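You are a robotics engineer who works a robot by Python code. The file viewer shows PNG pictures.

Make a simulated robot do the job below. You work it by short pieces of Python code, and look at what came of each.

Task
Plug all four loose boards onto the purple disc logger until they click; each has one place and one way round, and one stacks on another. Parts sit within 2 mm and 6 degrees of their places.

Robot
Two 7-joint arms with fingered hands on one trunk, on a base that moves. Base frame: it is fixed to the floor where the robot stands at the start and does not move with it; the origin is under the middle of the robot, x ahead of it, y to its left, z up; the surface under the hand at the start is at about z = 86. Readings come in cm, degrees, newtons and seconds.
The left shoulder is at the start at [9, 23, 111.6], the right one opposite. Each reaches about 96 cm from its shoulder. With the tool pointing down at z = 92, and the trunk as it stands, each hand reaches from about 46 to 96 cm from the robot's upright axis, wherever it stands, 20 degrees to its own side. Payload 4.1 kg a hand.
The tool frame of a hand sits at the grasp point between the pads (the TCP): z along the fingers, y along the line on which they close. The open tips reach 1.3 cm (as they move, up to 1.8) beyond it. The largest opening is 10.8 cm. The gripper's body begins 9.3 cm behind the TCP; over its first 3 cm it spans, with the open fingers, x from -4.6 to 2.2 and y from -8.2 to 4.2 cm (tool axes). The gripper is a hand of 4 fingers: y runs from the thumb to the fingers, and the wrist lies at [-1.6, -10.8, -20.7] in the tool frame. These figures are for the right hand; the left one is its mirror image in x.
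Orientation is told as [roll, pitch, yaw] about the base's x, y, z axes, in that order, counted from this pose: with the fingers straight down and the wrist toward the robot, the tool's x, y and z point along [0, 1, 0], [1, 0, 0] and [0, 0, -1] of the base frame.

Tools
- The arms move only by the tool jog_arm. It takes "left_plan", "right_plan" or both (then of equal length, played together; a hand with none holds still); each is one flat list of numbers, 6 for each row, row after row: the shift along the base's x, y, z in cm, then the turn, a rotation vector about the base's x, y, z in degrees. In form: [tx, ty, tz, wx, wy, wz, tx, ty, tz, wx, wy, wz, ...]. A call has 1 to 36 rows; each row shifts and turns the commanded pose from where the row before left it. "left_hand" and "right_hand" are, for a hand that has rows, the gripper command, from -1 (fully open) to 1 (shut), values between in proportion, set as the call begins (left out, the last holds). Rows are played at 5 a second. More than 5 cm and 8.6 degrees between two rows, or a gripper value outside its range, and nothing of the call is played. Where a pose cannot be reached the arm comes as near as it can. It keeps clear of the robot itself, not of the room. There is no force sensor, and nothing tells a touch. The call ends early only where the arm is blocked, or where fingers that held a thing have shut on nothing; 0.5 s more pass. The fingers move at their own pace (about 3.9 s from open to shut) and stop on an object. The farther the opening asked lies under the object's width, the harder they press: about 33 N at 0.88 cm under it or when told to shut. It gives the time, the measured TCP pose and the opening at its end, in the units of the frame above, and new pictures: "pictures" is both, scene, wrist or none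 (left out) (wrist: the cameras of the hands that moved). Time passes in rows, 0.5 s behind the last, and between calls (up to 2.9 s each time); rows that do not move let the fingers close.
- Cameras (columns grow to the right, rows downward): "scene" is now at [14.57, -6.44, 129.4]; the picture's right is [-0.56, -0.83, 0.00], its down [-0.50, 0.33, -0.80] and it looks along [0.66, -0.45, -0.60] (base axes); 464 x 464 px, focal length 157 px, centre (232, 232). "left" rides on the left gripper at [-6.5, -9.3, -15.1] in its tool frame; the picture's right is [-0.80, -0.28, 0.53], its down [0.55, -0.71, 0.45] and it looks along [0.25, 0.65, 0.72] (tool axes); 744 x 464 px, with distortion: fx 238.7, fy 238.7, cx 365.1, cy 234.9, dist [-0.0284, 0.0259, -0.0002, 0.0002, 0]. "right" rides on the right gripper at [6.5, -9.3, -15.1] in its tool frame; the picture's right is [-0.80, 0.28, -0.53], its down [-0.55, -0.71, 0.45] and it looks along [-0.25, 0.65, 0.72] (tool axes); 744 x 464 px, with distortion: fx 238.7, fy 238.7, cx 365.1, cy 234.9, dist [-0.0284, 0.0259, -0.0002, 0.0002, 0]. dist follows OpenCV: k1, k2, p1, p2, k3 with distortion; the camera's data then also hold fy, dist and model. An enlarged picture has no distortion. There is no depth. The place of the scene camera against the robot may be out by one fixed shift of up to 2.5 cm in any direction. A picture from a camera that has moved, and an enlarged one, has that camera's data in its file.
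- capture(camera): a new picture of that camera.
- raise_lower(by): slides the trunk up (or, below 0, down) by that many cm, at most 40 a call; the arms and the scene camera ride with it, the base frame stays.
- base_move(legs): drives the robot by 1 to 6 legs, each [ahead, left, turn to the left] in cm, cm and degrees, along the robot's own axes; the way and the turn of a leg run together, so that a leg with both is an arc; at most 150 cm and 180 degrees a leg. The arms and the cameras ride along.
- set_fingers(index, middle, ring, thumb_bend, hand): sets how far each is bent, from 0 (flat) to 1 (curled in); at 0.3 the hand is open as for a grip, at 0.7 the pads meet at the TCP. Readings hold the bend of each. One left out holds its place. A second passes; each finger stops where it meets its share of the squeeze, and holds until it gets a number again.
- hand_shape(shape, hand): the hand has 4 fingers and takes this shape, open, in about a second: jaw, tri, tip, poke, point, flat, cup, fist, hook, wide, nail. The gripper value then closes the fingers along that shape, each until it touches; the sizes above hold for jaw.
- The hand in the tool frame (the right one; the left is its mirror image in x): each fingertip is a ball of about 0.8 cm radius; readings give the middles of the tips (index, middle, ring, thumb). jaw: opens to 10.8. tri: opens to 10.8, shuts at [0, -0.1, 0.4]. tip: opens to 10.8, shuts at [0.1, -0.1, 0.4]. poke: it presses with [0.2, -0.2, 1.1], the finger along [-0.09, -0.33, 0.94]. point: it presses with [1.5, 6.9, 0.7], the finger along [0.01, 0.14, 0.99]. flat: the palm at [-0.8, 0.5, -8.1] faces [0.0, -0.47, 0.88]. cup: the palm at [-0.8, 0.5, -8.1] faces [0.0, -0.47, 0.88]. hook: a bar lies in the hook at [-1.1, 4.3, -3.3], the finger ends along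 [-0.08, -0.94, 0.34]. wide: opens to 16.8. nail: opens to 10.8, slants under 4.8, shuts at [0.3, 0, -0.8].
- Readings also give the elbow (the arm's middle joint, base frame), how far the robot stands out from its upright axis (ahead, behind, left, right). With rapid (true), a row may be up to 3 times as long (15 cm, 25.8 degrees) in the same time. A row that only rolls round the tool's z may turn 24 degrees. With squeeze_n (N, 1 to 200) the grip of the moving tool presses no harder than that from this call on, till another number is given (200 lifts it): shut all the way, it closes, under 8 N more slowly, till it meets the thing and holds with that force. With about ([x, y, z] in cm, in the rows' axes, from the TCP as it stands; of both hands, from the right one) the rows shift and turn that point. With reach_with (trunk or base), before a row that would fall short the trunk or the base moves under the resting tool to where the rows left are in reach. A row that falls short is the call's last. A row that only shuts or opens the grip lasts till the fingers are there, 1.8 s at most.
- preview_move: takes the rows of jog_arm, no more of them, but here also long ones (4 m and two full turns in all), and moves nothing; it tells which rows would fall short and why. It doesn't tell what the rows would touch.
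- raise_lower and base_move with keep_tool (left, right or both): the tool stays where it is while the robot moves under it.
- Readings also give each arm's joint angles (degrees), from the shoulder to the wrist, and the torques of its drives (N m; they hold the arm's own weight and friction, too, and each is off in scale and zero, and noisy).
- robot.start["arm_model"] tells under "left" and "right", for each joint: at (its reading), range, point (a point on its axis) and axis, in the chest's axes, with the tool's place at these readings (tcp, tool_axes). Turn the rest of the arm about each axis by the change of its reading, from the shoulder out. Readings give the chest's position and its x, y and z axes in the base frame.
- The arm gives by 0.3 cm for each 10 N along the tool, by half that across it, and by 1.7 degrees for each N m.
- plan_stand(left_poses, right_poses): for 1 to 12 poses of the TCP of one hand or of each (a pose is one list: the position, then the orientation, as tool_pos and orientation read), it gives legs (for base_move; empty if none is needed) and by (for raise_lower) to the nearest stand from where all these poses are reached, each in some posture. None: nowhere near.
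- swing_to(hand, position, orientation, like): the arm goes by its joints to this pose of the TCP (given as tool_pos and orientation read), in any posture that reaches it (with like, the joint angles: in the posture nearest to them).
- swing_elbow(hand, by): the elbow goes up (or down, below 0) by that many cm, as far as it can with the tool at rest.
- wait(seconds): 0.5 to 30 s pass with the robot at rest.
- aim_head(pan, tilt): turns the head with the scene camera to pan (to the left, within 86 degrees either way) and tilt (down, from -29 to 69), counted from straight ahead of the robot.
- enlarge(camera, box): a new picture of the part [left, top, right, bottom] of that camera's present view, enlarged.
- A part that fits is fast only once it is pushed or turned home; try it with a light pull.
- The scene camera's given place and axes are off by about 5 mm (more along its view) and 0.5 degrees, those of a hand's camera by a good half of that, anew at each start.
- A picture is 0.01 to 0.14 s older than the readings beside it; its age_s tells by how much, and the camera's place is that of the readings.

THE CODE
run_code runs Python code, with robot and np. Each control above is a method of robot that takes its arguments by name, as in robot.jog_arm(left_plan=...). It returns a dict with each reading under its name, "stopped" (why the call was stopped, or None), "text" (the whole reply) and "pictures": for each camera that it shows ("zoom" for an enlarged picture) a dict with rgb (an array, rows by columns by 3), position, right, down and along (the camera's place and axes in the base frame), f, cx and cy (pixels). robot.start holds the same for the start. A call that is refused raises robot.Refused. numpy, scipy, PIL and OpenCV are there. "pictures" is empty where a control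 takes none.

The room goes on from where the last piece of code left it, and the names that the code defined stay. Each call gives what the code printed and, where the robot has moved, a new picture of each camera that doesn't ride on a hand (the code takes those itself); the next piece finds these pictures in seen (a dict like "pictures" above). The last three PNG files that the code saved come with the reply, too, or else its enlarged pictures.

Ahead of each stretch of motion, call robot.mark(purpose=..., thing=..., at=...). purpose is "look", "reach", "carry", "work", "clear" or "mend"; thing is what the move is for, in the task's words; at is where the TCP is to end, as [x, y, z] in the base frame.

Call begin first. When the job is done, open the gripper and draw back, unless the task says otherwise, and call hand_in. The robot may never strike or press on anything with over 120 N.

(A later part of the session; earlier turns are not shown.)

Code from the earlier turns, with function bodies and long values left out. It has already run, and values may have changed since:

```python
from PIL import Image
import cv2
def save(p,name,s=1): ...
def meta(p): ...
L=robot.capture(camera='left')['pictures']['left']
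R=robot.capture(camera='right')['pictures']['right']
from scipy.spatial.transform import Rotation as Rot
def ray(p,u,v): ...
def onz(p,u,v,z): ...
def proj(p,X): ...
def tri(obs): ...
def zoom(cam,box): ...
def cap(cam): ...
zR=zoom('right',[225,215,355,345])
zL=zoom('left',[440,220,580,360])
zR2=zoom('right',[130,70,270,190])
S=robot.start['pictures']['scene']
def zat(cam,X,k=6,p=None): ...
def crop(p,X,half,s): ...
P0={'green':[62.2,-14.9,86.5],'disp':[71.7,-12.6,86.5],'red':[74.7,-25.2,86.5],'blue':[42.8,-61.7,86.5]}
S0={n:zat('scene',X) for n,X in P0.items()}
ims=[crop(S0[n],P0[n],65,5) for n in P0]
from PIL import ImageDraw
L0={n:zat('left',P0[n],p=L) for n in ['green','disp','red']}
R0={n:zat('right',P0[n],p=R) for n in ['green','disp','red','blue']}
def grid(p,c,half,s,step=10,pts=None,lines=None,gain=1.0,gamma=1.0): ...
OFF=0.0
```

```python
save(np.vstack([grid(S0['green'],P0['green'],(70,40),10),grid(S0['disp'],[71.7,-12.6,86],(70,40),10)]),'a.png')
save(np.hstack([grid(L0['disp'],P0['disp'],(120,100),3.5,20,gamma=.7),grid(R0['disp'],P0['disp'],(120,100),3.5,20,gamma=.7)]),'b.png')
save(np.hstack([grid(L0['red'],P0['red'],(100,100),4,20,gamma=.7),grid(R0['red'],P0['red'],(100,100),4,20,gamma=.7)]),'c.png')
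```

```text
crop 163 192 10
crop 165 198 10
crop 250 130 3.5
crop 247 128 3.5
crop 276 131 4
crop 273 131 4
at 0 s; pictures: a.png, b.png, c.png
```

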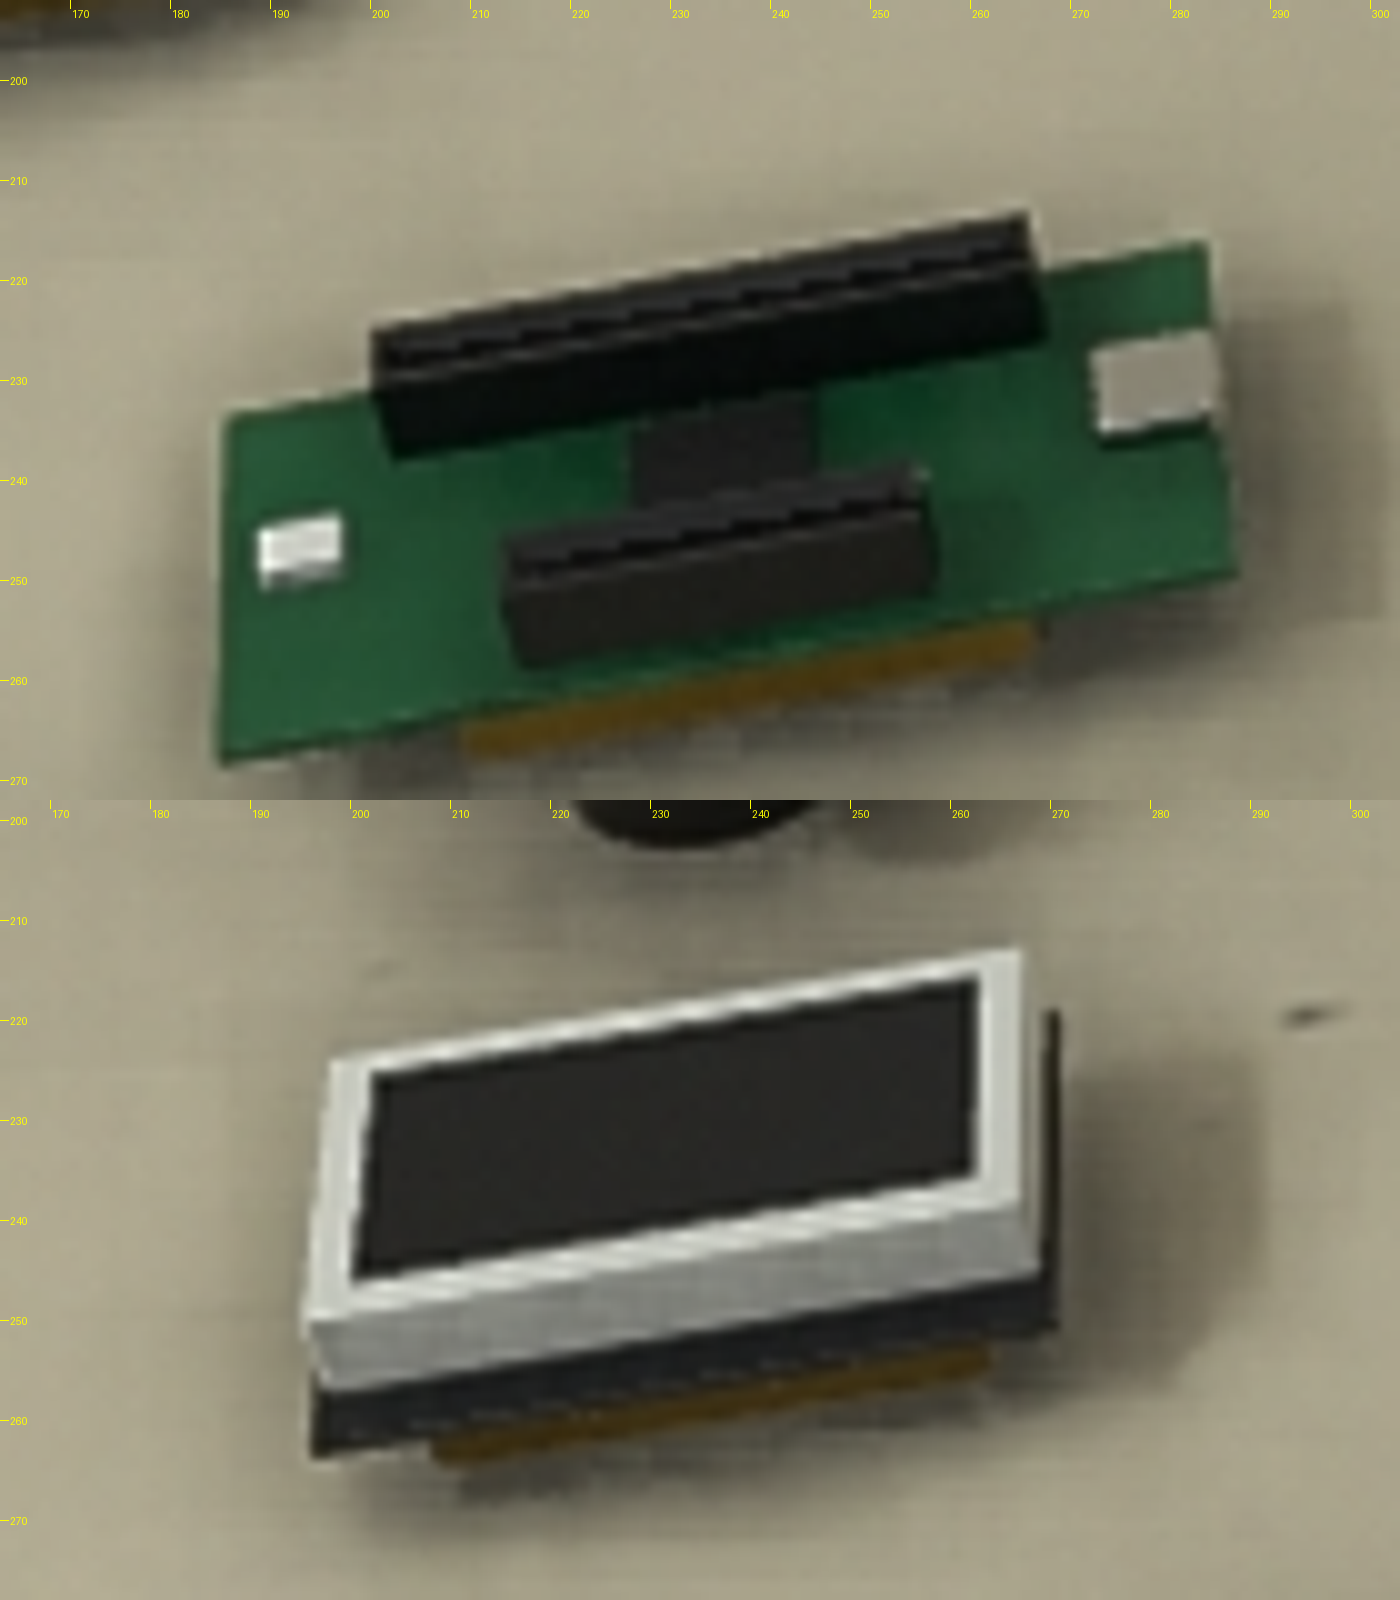

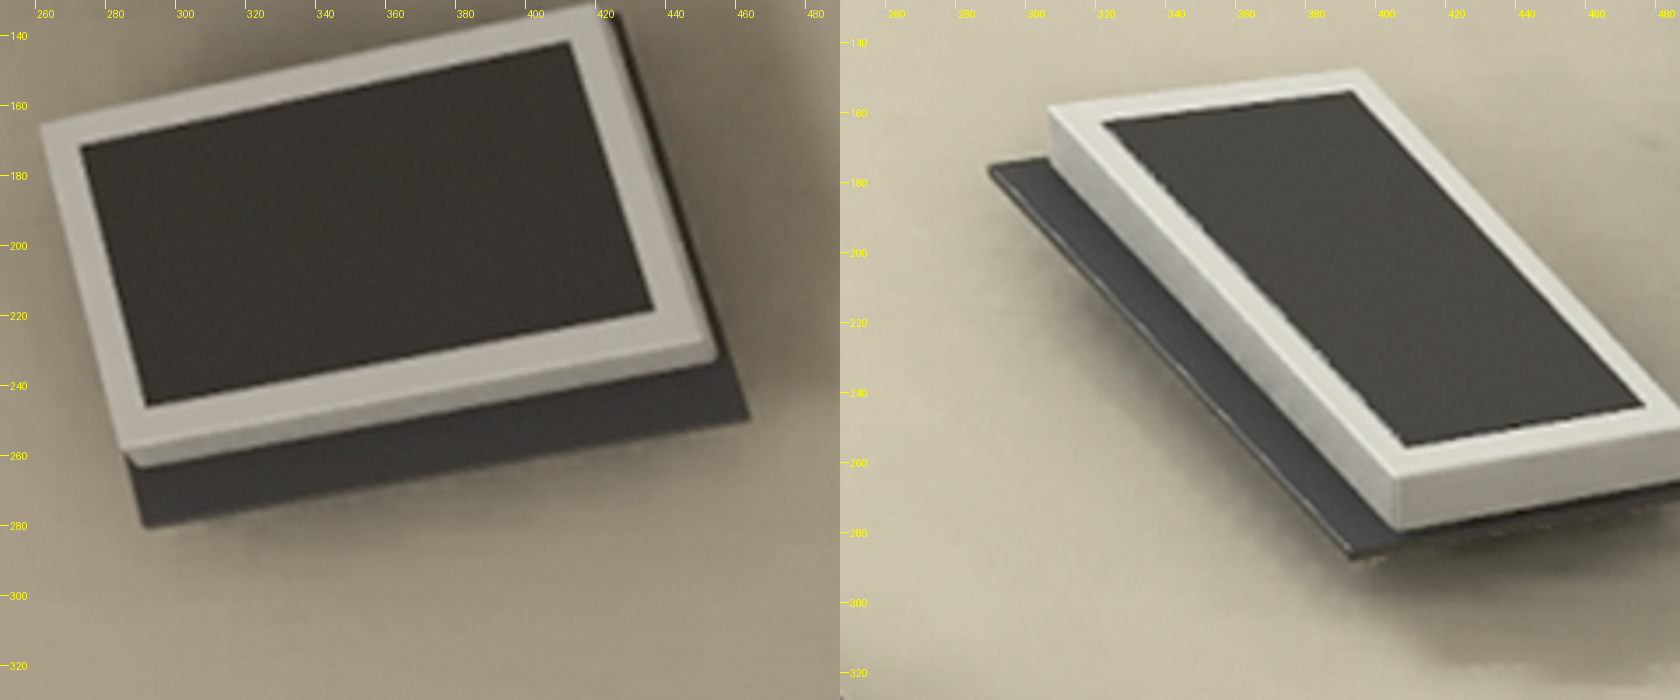

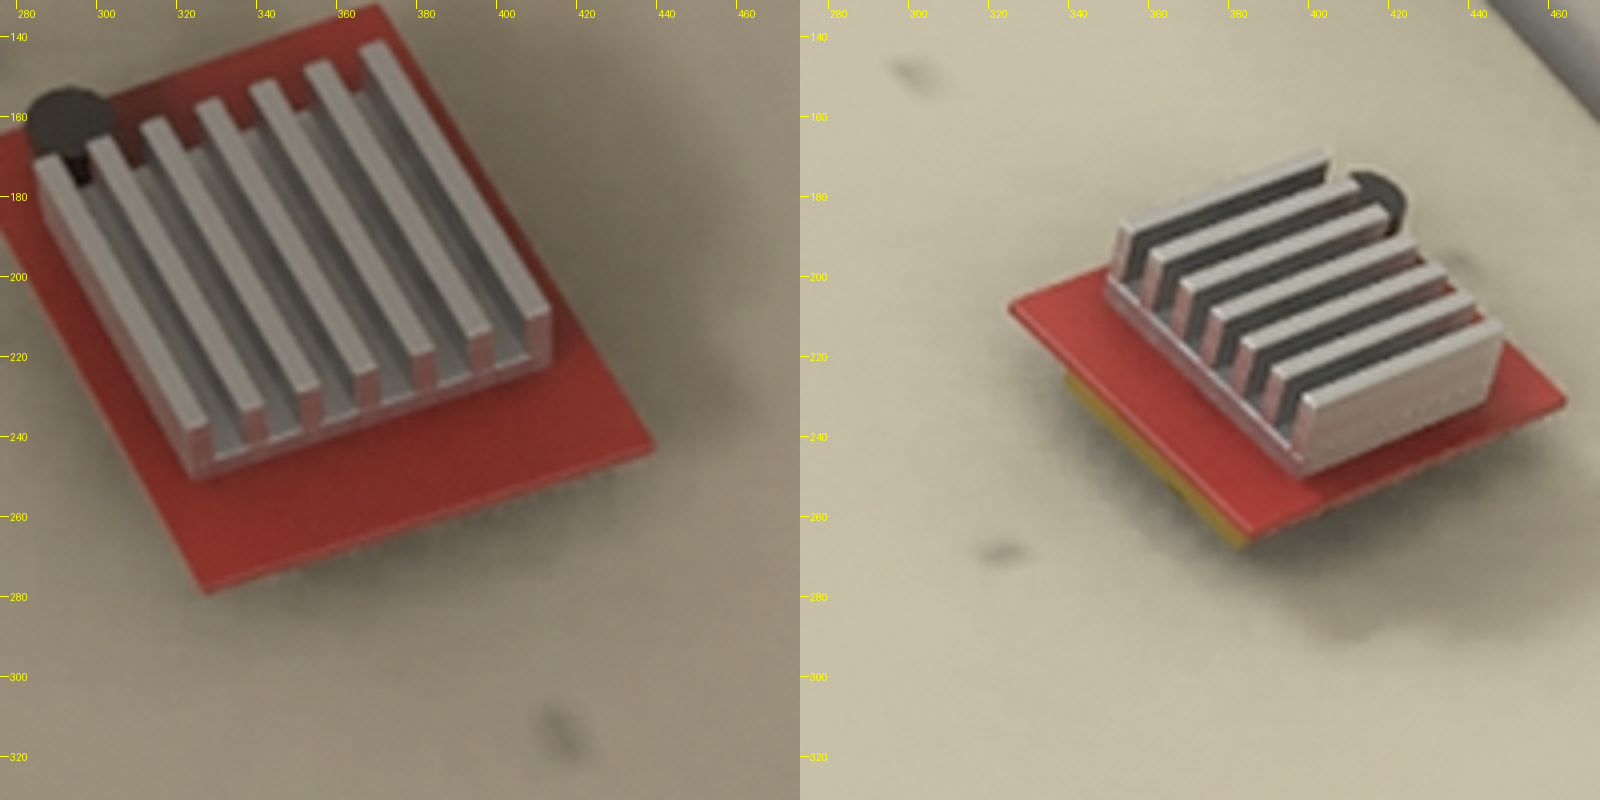

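```python
save(np.hstack([grid(S0['red'],[74.7,-25.2,86],(40,40),10),grid(S0['blue'],[42.8,-61.7,86.3],(40,40),10)]),'a.png')
save(grid(S0['log'],[52,-47.5,87],(170,100),4.5,20,gamma=.8),'b.png')
save(R0['blue'],'c.png',1.5)
```

```text
crop 192 197 10
crop 190 192 10
crop 66 139 4.5
at 0 s; pictures: a.png, b.png, c.png
```

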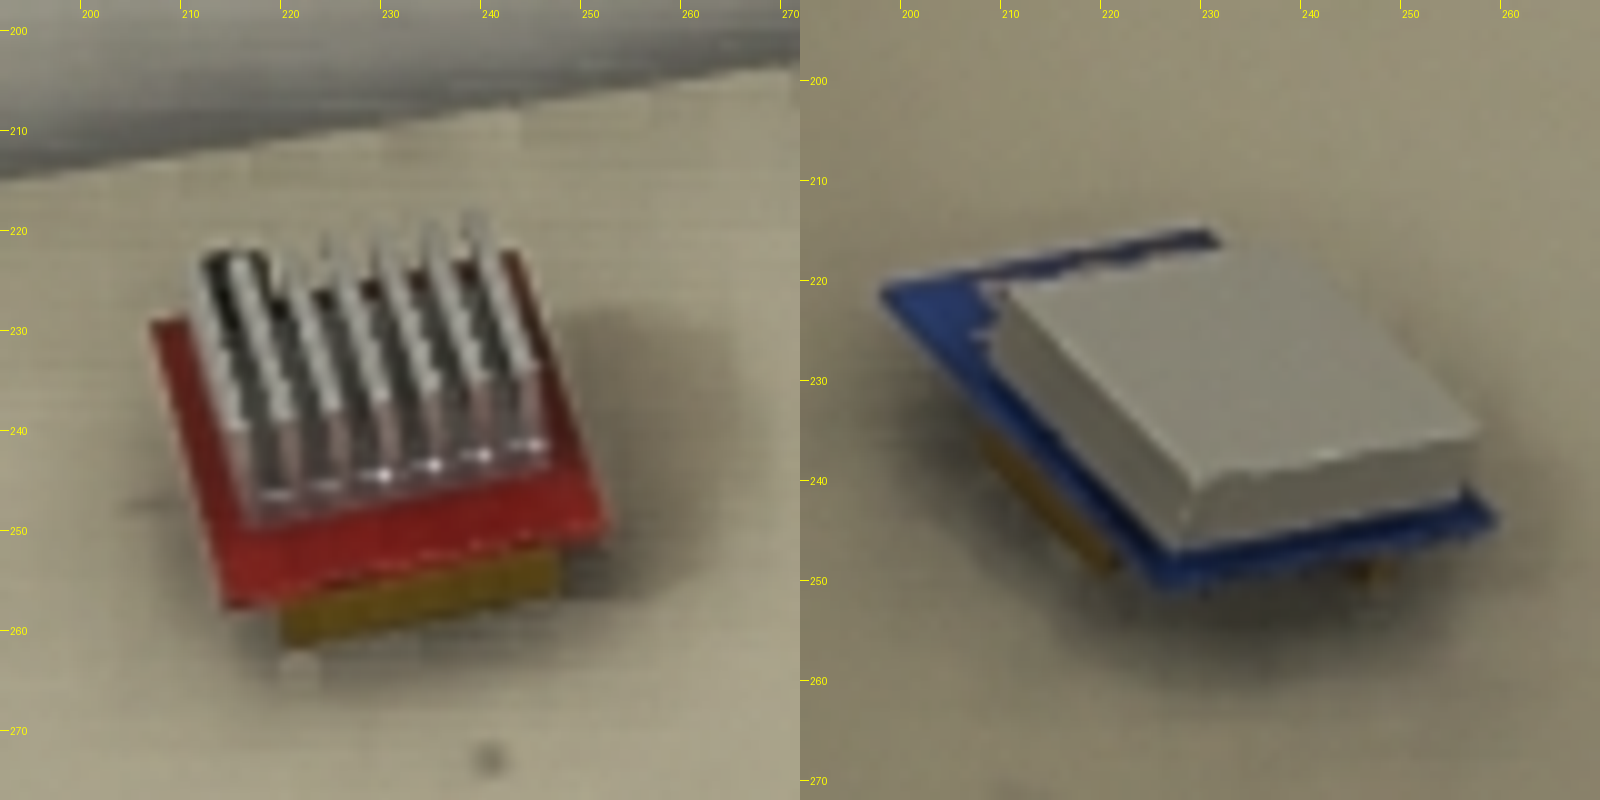

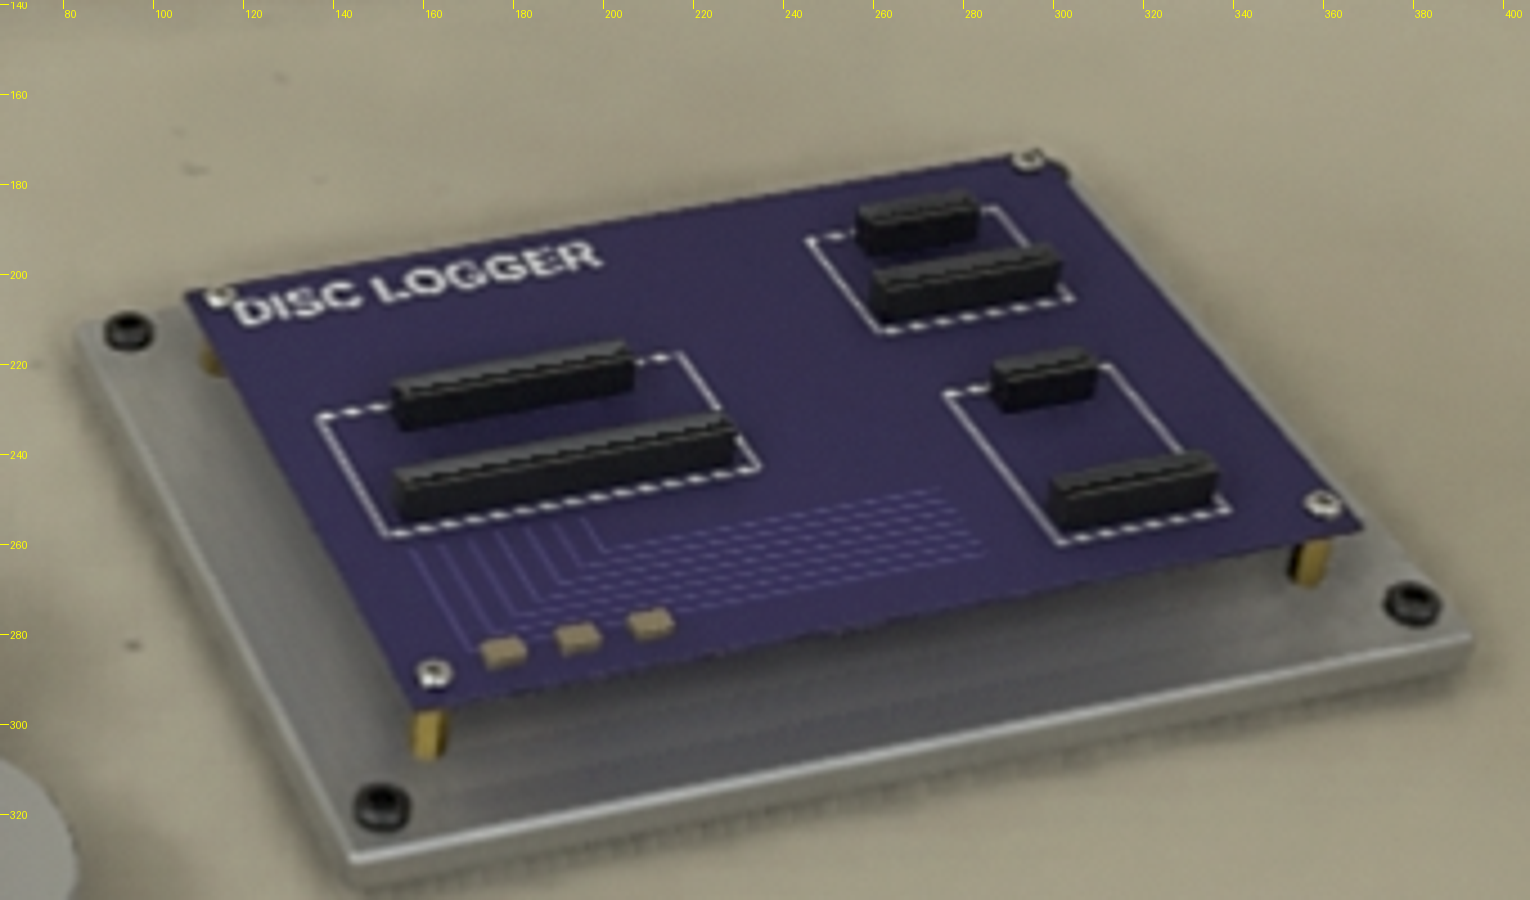

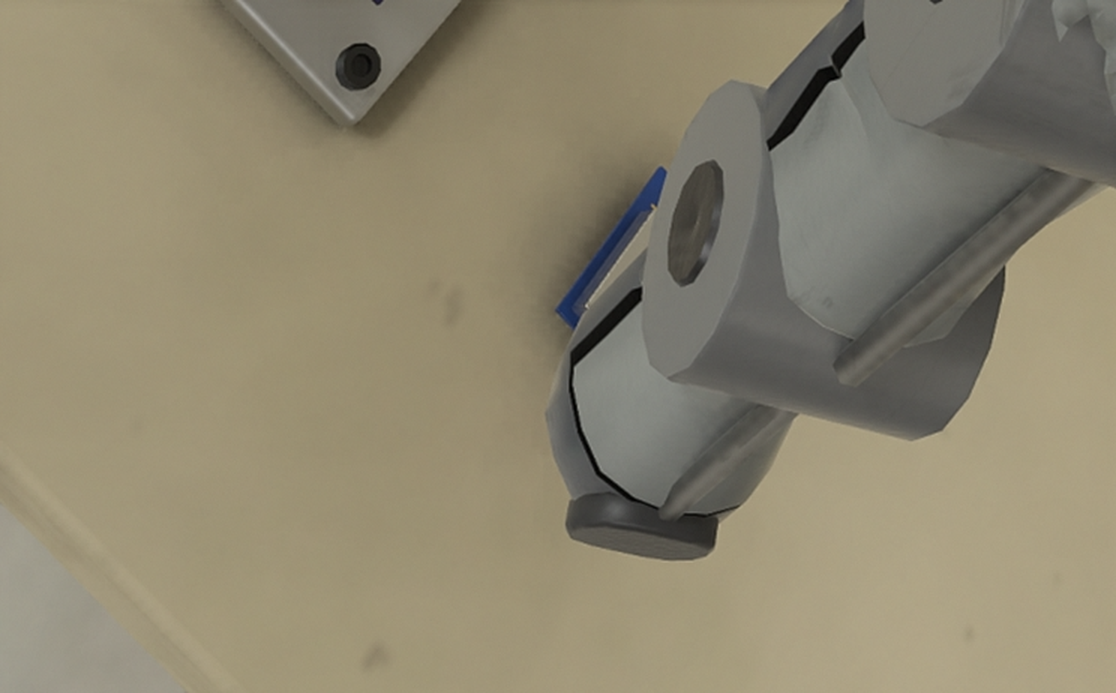

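```python
from scipy.optimize import least_squares
OBS=[]
def add(p,cam,st,l,t,s,d,ox=0,oy=0,sig=0.6):
    for n,(x,y) in d.items(): OBS.append(dict(p=meta(p),cam=cam,st=st,n=n,uv=np.array([l+(x-ox)/s,t+(y-oy)/s]),sig=sig))
add(L0['green'],'left',0,188,116,4,dict(gFL=(90,141),gFR=(1192,9),gNR=(1423,566),gNL=(252,664),gsLFL=(262,137),gsLFR=(1008,46),gsSFL=(522,489),gsSFR=(1009,444)))
add(R0['green'],'right',0,196,115,4,dict(gFL=(742,96),gFR=(1309,702),gNR=(873,815),gNL=(273,179),gsLFL=(803,134),gsLFR=(1185,542),gsSFL=(554,273),gsSFR=(803,536)))
add(S0['green'],'scene',0,163,192,10,dict(gFL=(226,416),gFR=(1208,240),gNR=(1238,569),gNL=(217,760),gsLFL=(371,329),gsLFR=(1028,211)))
add(L0['disp'],'left',0,250,130,3.5,dict(dsFL=(80,146),dsFR=(570,41),dsNR=(655,310),dsNL=(145,408),dNL=(144,529),dNR=(751,419)))
add(R0['disp'],'right',0,247,128,3.5,dict(dsFL=(1353,90),dsFR=(1646,406),dsNR=(1406,447),dsNL=(1100,122),dNL=(988,166),dNR=(1353,553)),ox=840)
add(S0['disp'],'scene',0,165,198,10,dict(dsFL=(372,1073),dsFR=(979,974),dsNR=(974,1174),dsNL=(351,1284),dNL=(311,1452),dNR=(1058,1322)),oy=800)
add(L0['red'],'left',0,276,131,4,dict(rFR=(378,1),rNR=(656,443),rNL=(205,589)))
add(R0['red'],'right',0,273,131,4,dict(rFR=(1568,399),rNR=(1251,533),rNL=(1008,304)),ox=800)
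add(S0['red'],'scene',0,192,197,10,dict(rFL=(150,323),rFR=(517,251),rNR=(611,522),rNL=(224,603)))
add(L0['red'],'left',0,276,131,4,dict(spot1=(561,732)),sig=1.2)
add(R0['red'],'right',0,273,131,4,dict(spot1=(1001,552)),ox=800,sig=1.2)
add(S0['red'],'scene',0,192,197,10,dict(spot1=(489,759)),sig=1)
add(R0['log'],'right',0,0,0,2,dict(GFL=(692,42),GFR=(960,326),GNR=(820,446),GNL=(538,149),AFL=(1196,389),AFR=(1337,540),ANR=(1236,649),ANL=(1089,492),BFL=(1025,580),BFR=(1152,714),BNR=(981,895),BNL=(847,753),scNL=(330,246),scFR=(1420,545)))
add(S0['log'],'scene',0,66,139,4.5,dict(GFL=(319,416),GFR=(680,354),GNR=(760,467),GNL=(387,536),AFL=(808,241),AFR=(996,208),ANR=(1074,297),ANL=(880,332),BFL=(946,395),BFR=(1110,366),BNR=(1230,510),BNL=(1060,543),scNL=(433,670),scFR=(1027,158)))
add(S0['blue'],'scene',0,190,192,10,dict(bFL=(878,289),bNL=(1166,585)),ox=800)
add(R0['blue'],'right',0,0,0,1.5,dict(bFL=(663,166),bNL=(557,311)))
CP={}
def corr(p,cam,st=None,CPx=None):
    C=CP if CPx is None else CPx
    q=dict(p); M=np.stack([p['right'],p['down'],p['along']],1); pos=np.array(p['position'],float)
    c=C.get(cam,np.zeros(6))
    pos=pos+M@c[:3]; M=M@Rot.from_rotvec(np.radians(c[3:])).as_matrix()
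    if (cam,st) in C:
        c=C[(cam,st)]; pos=pos+c[:3]; M=Rot.from_rotvec(np.radians(c[3:])).as_matrix()@M
    q['position']=pos;q['right'],q['down'],q['along']=M.T
    return q
PT={}
EXTRA=[]
def BA(verbose=True,stsig=(0.03,0.06)):
    global CP
    from collections import defaultdict
    by=defaultdict(list)
    for o in OBS: by[o['n']].append(o)
    names=[n for n in by if len({(o['cam'],o['st']) for o in by[n]})>1]
    obs=[o for o in OBS if o['n'] in names]
    keys=['left','right','scene']+sorted({(o['cam'],o['st']) for o in obs},key=str)
    x0=np.concatenate([CP.get(k,np.zeros(6)) for k in keys]+[tri([(corr(o['p'],o['cam'],o['st']),*o['uv']) for o in by[n]])[0] for n in names])
    groups=defaultdict(list)
    for o in obs: groups[(o['cam'],o['st'],o['p']['cx'],o['p']['cy'],o['p']['f'])].append(o)
    def un(x):
        return {k:x[6*i:6*i+6] for i,k in enumerate(keys)},{n:x[6*len(keys)+3*i:6*len(keys)+3*i+3] for i,n in enumerate(names)}
    def res(x):
        C,Pn=un(x); r=[]
        for g in groups.values():
            q=corr(g[0]['p'],g[0]['cam'],g[0]['st'],C)
            r.append(((proj(q,np.array([Pn[o['n']] for o in g]))-np.array([o['uv'] for o in g]))/np.array([[o['sig']] for o in g])).ravel())
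        for k in keys:
            s=(1.3,.5) if k=='scene' else (.2,.25) if k in('left','right') else STSIG.get(k,stsig)
            r.append(C[k]/np.repeat(s,3))
        for e in EXTRA: r.append(np.atleast_1d(e(Pn)))
        return np.concatenate(r)
    so=least_squares(res,x0,loss='soft_l1',f_scale=2)
    C,Pn=un(so.x); CP=C; PT.update(Pn)
    for g in groups.values():
        for o in g:
            e=proj(corr(o['p'],o['cam'],o['st']),Pn[o['n']])-o['uv']
            if np.linalg.norm(e)>2.5*o['sig']: print('big',o['cam'],o['st'],o['n'],e)
    if verbose:
        print('cost',so.cost,len(so.fun)-len(so.x))
        for k in keys: print(k,C[k])
    return so
STSIG={}
def flat(ns,s=0.01): return lambda P:(lambda z:(z-z.mean())/s)(np.array([P[n][2] for n in ns if n in P]))
EXTRA=[flat([a+b for a in 'GAB' for b in ['FL','FR','NR','NL']]),flat(['gFL','gFR','gNR','gNL']),flat(['rFL','rFR','rNR','rNL']),flat(['dsFL','dsFR','dsNR','dsNL'])]
BA()
for n in PT: print(n,PT[n])
def rect(a):
    FL,FR,NR,NL=[PT[a+b] for b in ['FL','FR','NR','NL']]
    u=(FL-FR+NL-NR)/2; v=(FL-NL+FR-NR)/2
    print(a,'c',(FL+FR+NR+NL)/4,'LR',round(np.linalg.norm(u),3),'NF',round(np.linalg.norm(v),3),'yaw',round(np.degrees(np.arctan2(-u[0],u[1])),2),round(np.degrees(np.arctan2(v[1],v[0])),2))
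PT['rFL']=PT['rFR']+PT['rNL']-PT['rNR']
for a in ['G','A','B','g','ds','r']: rect(a)
```

```text
cost 7.779168336429515 89
left [0.005 0.009 0.048 0.192 0.009 0.142]
right [-0.003  0.012 -0.038 -0.042 -0.069 -0.063]
scene [ 0.413 -1.327  0.126 -0.132 -0.506 -0.489]
('left', 0) [ 0.001  0.    -0.001  0.002 -0.006 -0.011]
('right', 0) [-0.001  0.     0.    -0.     0.005  0.003]
('scene', 0) [ 0.    -0.     0.     0.     0.002  0.009]
gFL [ 65.497 -12.598  86.313]
gFR [ 63.53  -18.744  86.313]
gNR [ 60.482 -17.77   86.311]
gNL [ 62.44  -11.622  86.312]
gsLFL [ 64.972 -13.572  87.047]
gsLFR [ 63.666 -17.661  87.06 ]
gsSFL [ 62.613 -13.664  87.044]
gsSFR [ 61.793 -16.224  87.067]
dsFL [ 74.611 -11.104  87.071]
dsFR [ 73.344 -15.13   87.07 ]
dsNR [ 71.064 -14.412  87.071]
dsNL [ 72.321 -10.376  87.069]
dNL [71.669 -9.752 86.304]
dNR [ 70.171 -14.556  86.306]
rFR [ 77.613 -27.172  86.303]
rNR [ 73.699 -26.29   86.304]
rNL [ 74.346 -23.358  86.302]
spot1 [ 72.533 -24.663  85.378]
GFL [ 57.885 -42.669  87.523]
GFR [ 55.972 -48.797  87.522]
GNR [ 52.938 -47.842  87.523]
GNL [ 54.847 -41.714  87.523]
AFL [ 57.246 -52.833  87.522]
AFR [ 56.17  -56.244  87.523]
ANR [ 53.511 -55.417  87.524]
ANL [ 54.592 -52.005  87.523]
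BFL [ 52.715 -51.735  87.523]
BFR [ 51.824 -54.586  87.523]
BNR [ 48.027 -53.378  87.523]
BNL [ 48.927 -50.547  87.522]
scNL [ 51.72  -40.163  87.727]
scFR [ 56.819 -57.611  87.701]
bFL [ 46.803 -62.595  86.161]
bNL [ 43.311 -61.432  86.202]
G c [ 55.411 -45.256  87.523] LR 6.419 NF 3.183 yaw -17.32 -17.47
A c [ 55.38  -54.125  87.523] LR 3.578 NF 2.783 yaw -17.54 -17.3
B c [ 50.373 -52.562  87.523] LR 2.979 NF 3.978 yaw -17.49 -17.53
g c [ 62.987 -15.183  86.312] LR 6.453 NF 3.205 yaw -17.71 -17.72
ds c [ 72.835 -12.756  87.07 ] LR 4.224 NF 2.397 yaw -17.38 -17.57
r c [ 75.98  -25.265  86.303] LR 3.002 NF 4.013 yaw -12.44 -12.7
at 0 s; pictures: none, as the robot has not moved
```

```python
def frame(c,yaw):
    a=np.radians(yaw); return np.array(c,float),np.array([[np.cos(a),-np.sin(a),0],[np.sin(a),np.cos(a),0],[0,0,1]])
def loc(F,X): return (np.array(X)-F[0])@F[1]
def px(p,cam,st,l,t,s,x,y,z,ox=0,oy=0): return onz(corr(p,cam,st),l+(x-ox)/s,t+(y-oy)/s,z)
Fg=frame([62.987,-15.183,86.312],-17.7);Fr=frame([75.98,-25.265,86.303],-12.55);Fd=frame([72.835,-12.756,86.305],-17.45)
zt=85.38
print('green blade',[loc(Fg,px(S0['green'],'scene',0,163,192,10,x,y,zt)) for x,y in[(466,765),(1042,657)]])
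print('disp blade',[loc(Fd,px(S0['disp'],'scene',0,165,198,10,x,y,zt,oy=800)) for x,y in[(437,1470),(992,1367)]],loc(Fd,PT['dNL']),loc(Fd,PT['dNR']),loc(Fd,px(S0['disp'],'scene',0,165,198,10,1059,1009,86.3,oy=800)))
print('red blade',[loc(Fr,px(S0['red'],'scene',0,192,197,10,x,y,zt)) for x,y in[(285,651),(562,595)]])
b=[px(S0['blue'],'scene',0,190,192,10,x,y,86.3,ox=800) for x,y in [(878,289),(1207,229),(1502,517),(1166,585)]]
print(np.array(b)); v=b[0]-b[3]+b[1]-b[2]
Fb=frame(np.mean(b,0),np.degrees(np.arctan2(v[1],v[0]))); print(Fb[0],np.degrees(np.arctan2(v[1],v[0])),loc(Fb,b))
print('blue blade',[loc(Fb,px(S0['blue'],'scene',0,190,192,10,x,y,zt,ox=800)) for x,y in[(978,452),(1103,578),(1375,585),(1392,582)]])
print('blue can',[loc(Fb,px(S0['blue'],'scene',0,190,192,10,x,y,z,ox=800)) for x,y,z in[(1180,552,86.3),(1465,497,86.3),(990,360,86.3),(1196,485,87.05),(1482,432,87.05),(1008,288,87.05)]])
FG=frame([55.411,-45.256,87.523],-17.45);FA=frame([55.38,-54.125,87.523],-17.45);FB=frame([50.373,-52.562,87.523],-17.45)
def ortho(p,F,z,ext,s=100,gamma=1):
    # top view: image up = +x local, left = +y local
    xs=np.arange(ext[1],ext[0],-1/s)-.5/s; ys=np.arange(ext[3],ext[2],-1/s)-.5/s
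    X,Y=np.meshgrid(xs,ys,indexing='ij')
    W=np.stack([X,Y,np.full_like(X,z)],-1)@F[1].T+F[0]
    uv=proj(p,W).astype(np.float32)-0.5
    im=cv2.remap(p['rgb'],uv[...,0],uv[...,1],cv2.INTER_CUBIC)
    im=(255*(im/255.)**gamma).astype(np.uint8)
    im=Image.fromarray(im);d=ImageDraw.Draw(im)
    for x in range(int(np.ceil(ext[0])),int(ext[1])+1):
        for y in range(int(np.ceil(ext[2])),int(ext[3])+1):
            a,b=(ext[3]-y)*s,(ext[1]-x)*s
            d.line([a-3,b,a+3,b],fill=(255,255,0));d.line([a,b-3,a,b+3],fill=(255,255,0))
            if x==0 or y==0: d.text((a+3,b+2),f'{x},{y}',fill=(255,255,0))
    return np.array(im)
save(ortho(corr(R0['log'],'right',0),FG,0.74,[-5,5,-11,4],100,.55),'a.png')
print(loc(FG,FA[0]),loc(FG,FB[0]))
print([loc(Fg,PT[n]) for n in ['gsLFL','gsLFR','gsSFL','gsSFR']])
```

```text
green blade [array([-1.121,  1.861, -0.932]), array([-1.124, -1.828, -0.932])]
disp blade [array([-1.322,  1.928, -0.925]), array([-1.239, -1.867, -0.925])] [-2.013  2.516 -0.001] [-2.001 -2.516  0.001] [ 1.649 -2.502 -0.005]
red blade [array([-1.524,  1.12 , -0.923]), array([-1.556, -1.076, -0.923])]
[[ 46.726 -62.426  86.3  ]
 [ 45.844 -65.149  86.3  ]
 [ 42.407 -64.051  86.3  ]
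 [ 43.251 -61.321  86.3  ]]
[ 44.557 -63.237  86.3  ] -17.675239111615426 [[ 1.82   1.431  0.   ]
 [ 1.807 -1.431  0.   ]
 [-1.802 -1.429  0.   ]
 [-1.826  1.429  0.   ]]
blue blade [array([ 0.831,  0.963, -0.92 ]), array([-0.727,  0.937, -0.92 ]), array([-1.338, -0.97 , -0.92 ]), array([-1.341, -1.114, -0.92 ])]
blue can [array([-1.524,  1.103,  0.   ]), array([-1.527, -1.311,  0.   ]), array([0.833, 1.119, 0.   ]), array([-1.629,  1.267,  0.75 ]), array([-1.65 , -1.124,  0.75 ]), array([0.775, 1.218, 0.75 ])]
[ 2.63 -8.47  0.  ] [-2.615 -8.481  0.   ]
[array([1.401, 2.139, 0.735]), array([ 1.4  , -2.154,  0.748]), array([-0.818,  1.334,  0.732]), array([-0.821, -1.355,  0.755])]
at 0 s; pictures: a.png
```

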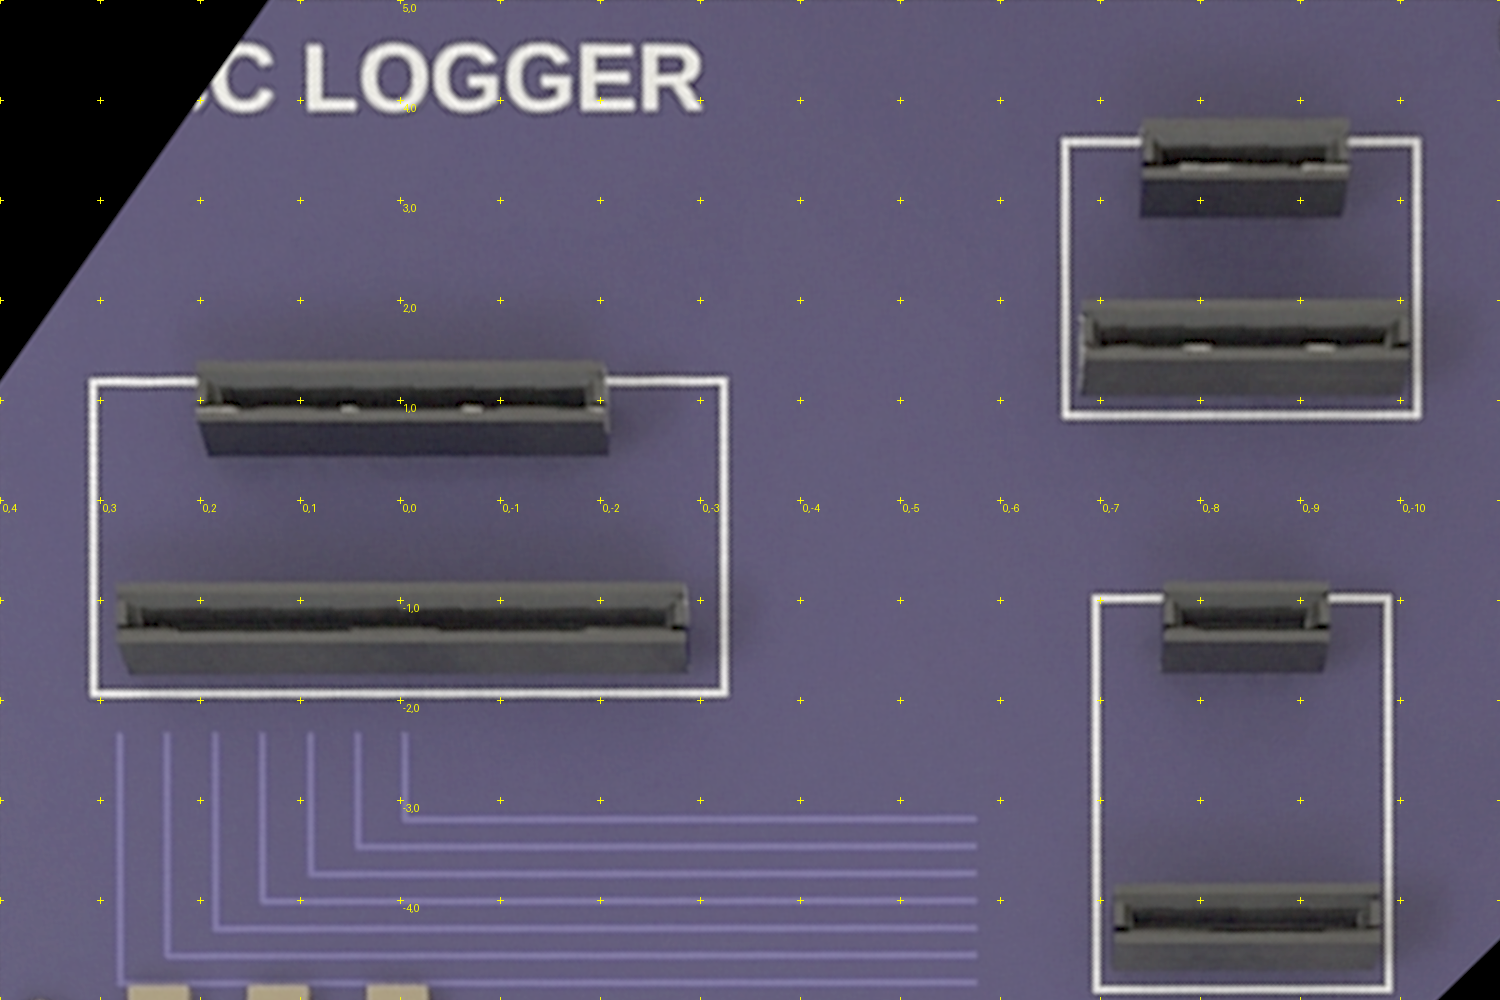

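```python
a=zat('scene',[42.65,-50.16,119],k=6);b=zat('scene',[67,-7.8,121],k=6)
save(np.hstack([a['rgb'],b['rgb']]),'a.png',1.7)
c=zoom('right',[340,170,464,250]); save(c,'b.png',1.7)
d=zoom('scene',[240,190,400,350]); save(d,'c.png',2.5); dz=d
```

```text
at 0 s; pictures: a.png, b.png, c.png
```

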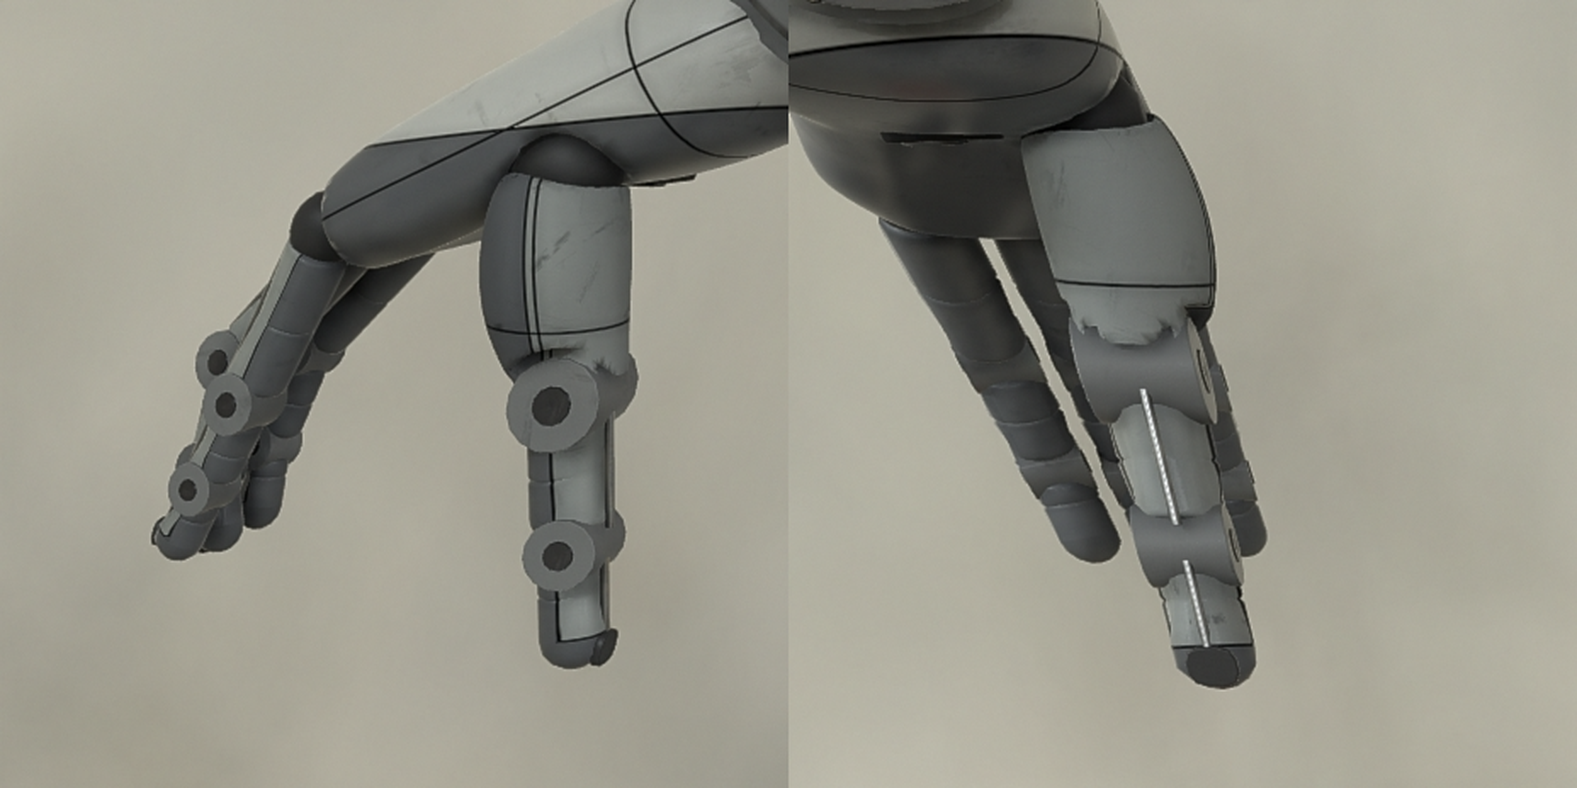

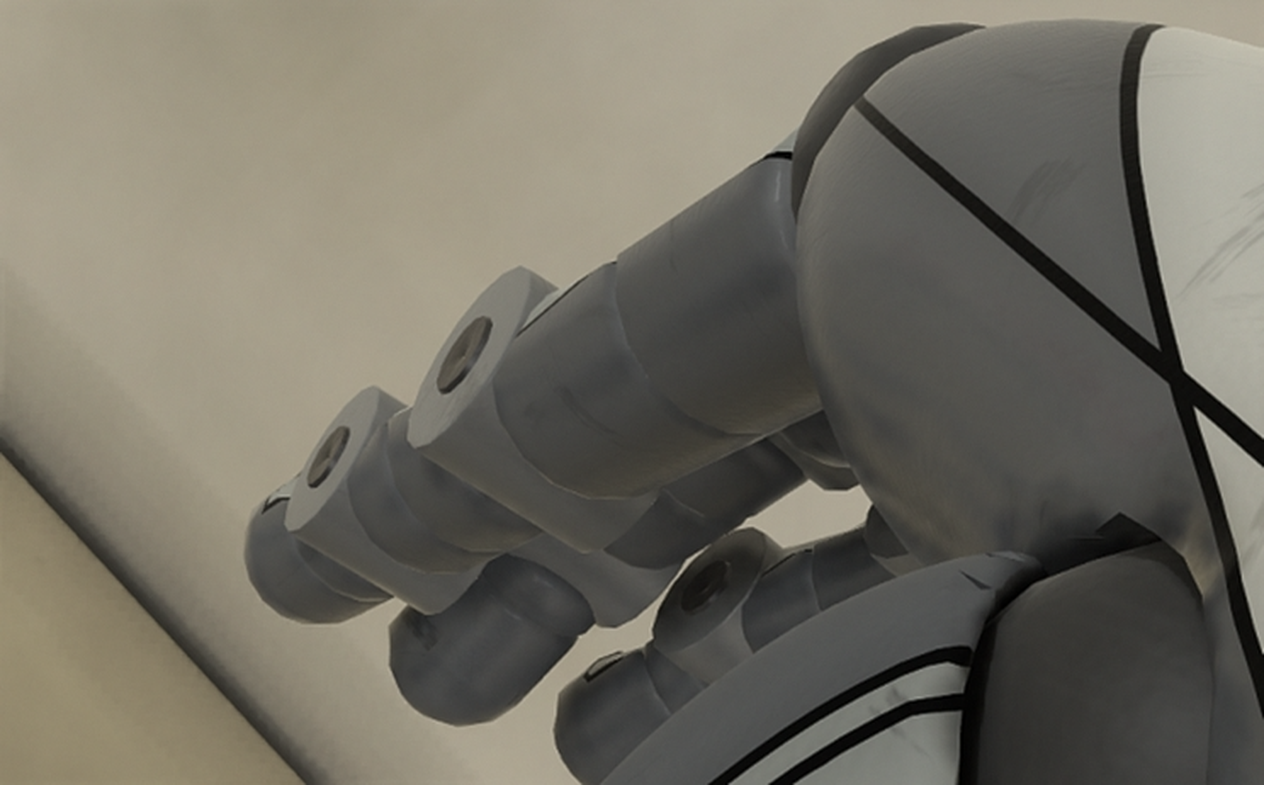

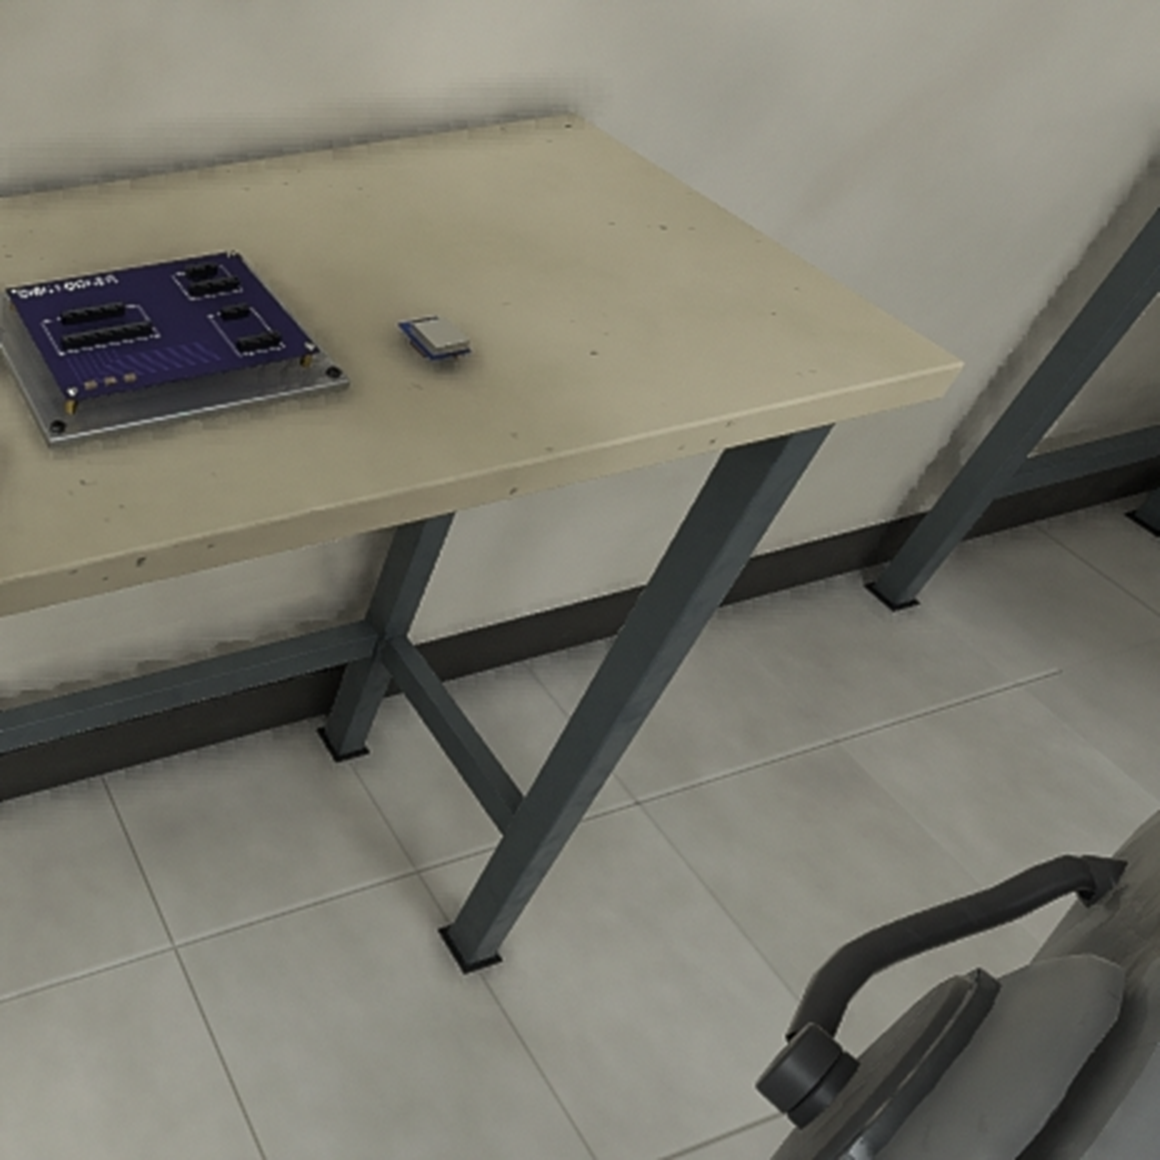

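```python
FT=frame([0,0,0],-17.45)
for n,x,y,z in [('wallfloor',105,774,0),('wf',527,659,0),('wf',1040,521,0),('tab back',575,112,zt),('tab back',10,197,zt),('front',963,364,zt),('front',0,582,zt),('foot',337,762,0),('foot',465,973,0)]:
    print(n,loc(FT,px(dz,'scene',0,0,0,2.5,x,y,z)))
print('edge L',loc(FT,px(zL,'left',0,0,0,2,780,2,zt)),loc(FT,px(zL,'left',0,0,0,2,100,205,zt)))
for n,F in dict(g=Fg,d=Fd,r=Fr,b=Fb,G=FG,A=FA,B=FB).items(): print(n,loc(FT,F[0]))
kn,e=tri([(corr(zL,'left',0),411/2,250/2),(corr(zR2,'right',0),876/2,254/2)]);print('knob',loc(FT,kn),e)
o1=ortho(corr(L,'left',0),FT,zt,[45,90,-20,25],20);o2=ortho(corr(R,'right',0),FT,zt,[45,90,-55,5],20)
save(o1,'a.png');save(o2,'b.png')
```

```text
wallfloor [ 85.42  -42.905   0.   ]
wf [  85.545 -104.101    0.   ]
wf [  85.457 -195.993    0.   ]
tab back [ 85.882 -77.989  85.38 ]
tab back [ 85.743 -27.32   85.38 ]
front [ 51.327 -77.714  85.38 ]
front [ 51.3   -15.285  85.38 ]
foot [ 79.111 -71.288   0.   ]
foot [ 53.657 -71.297   0.   ]
edge L [85.832 -1.691 85.38 ] [86.039 19.856 85.38 ]
g [64.641  4.404 86.312]
d [73.308  9.672 86.305]
r [80.06  -1.318 86.303]
b [ 61.469 -46.965  86.3  ]
G [ 66.432 -26.557  87.523]
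A [ 69.062 -35.027  87.523]
B [ 63.817 -35.038  87.523]
knob [79.801  9.798 88.319] [0.0949213857072706, 0.09492138570728392]
at 0 s; pictures: a.png, b.png
```

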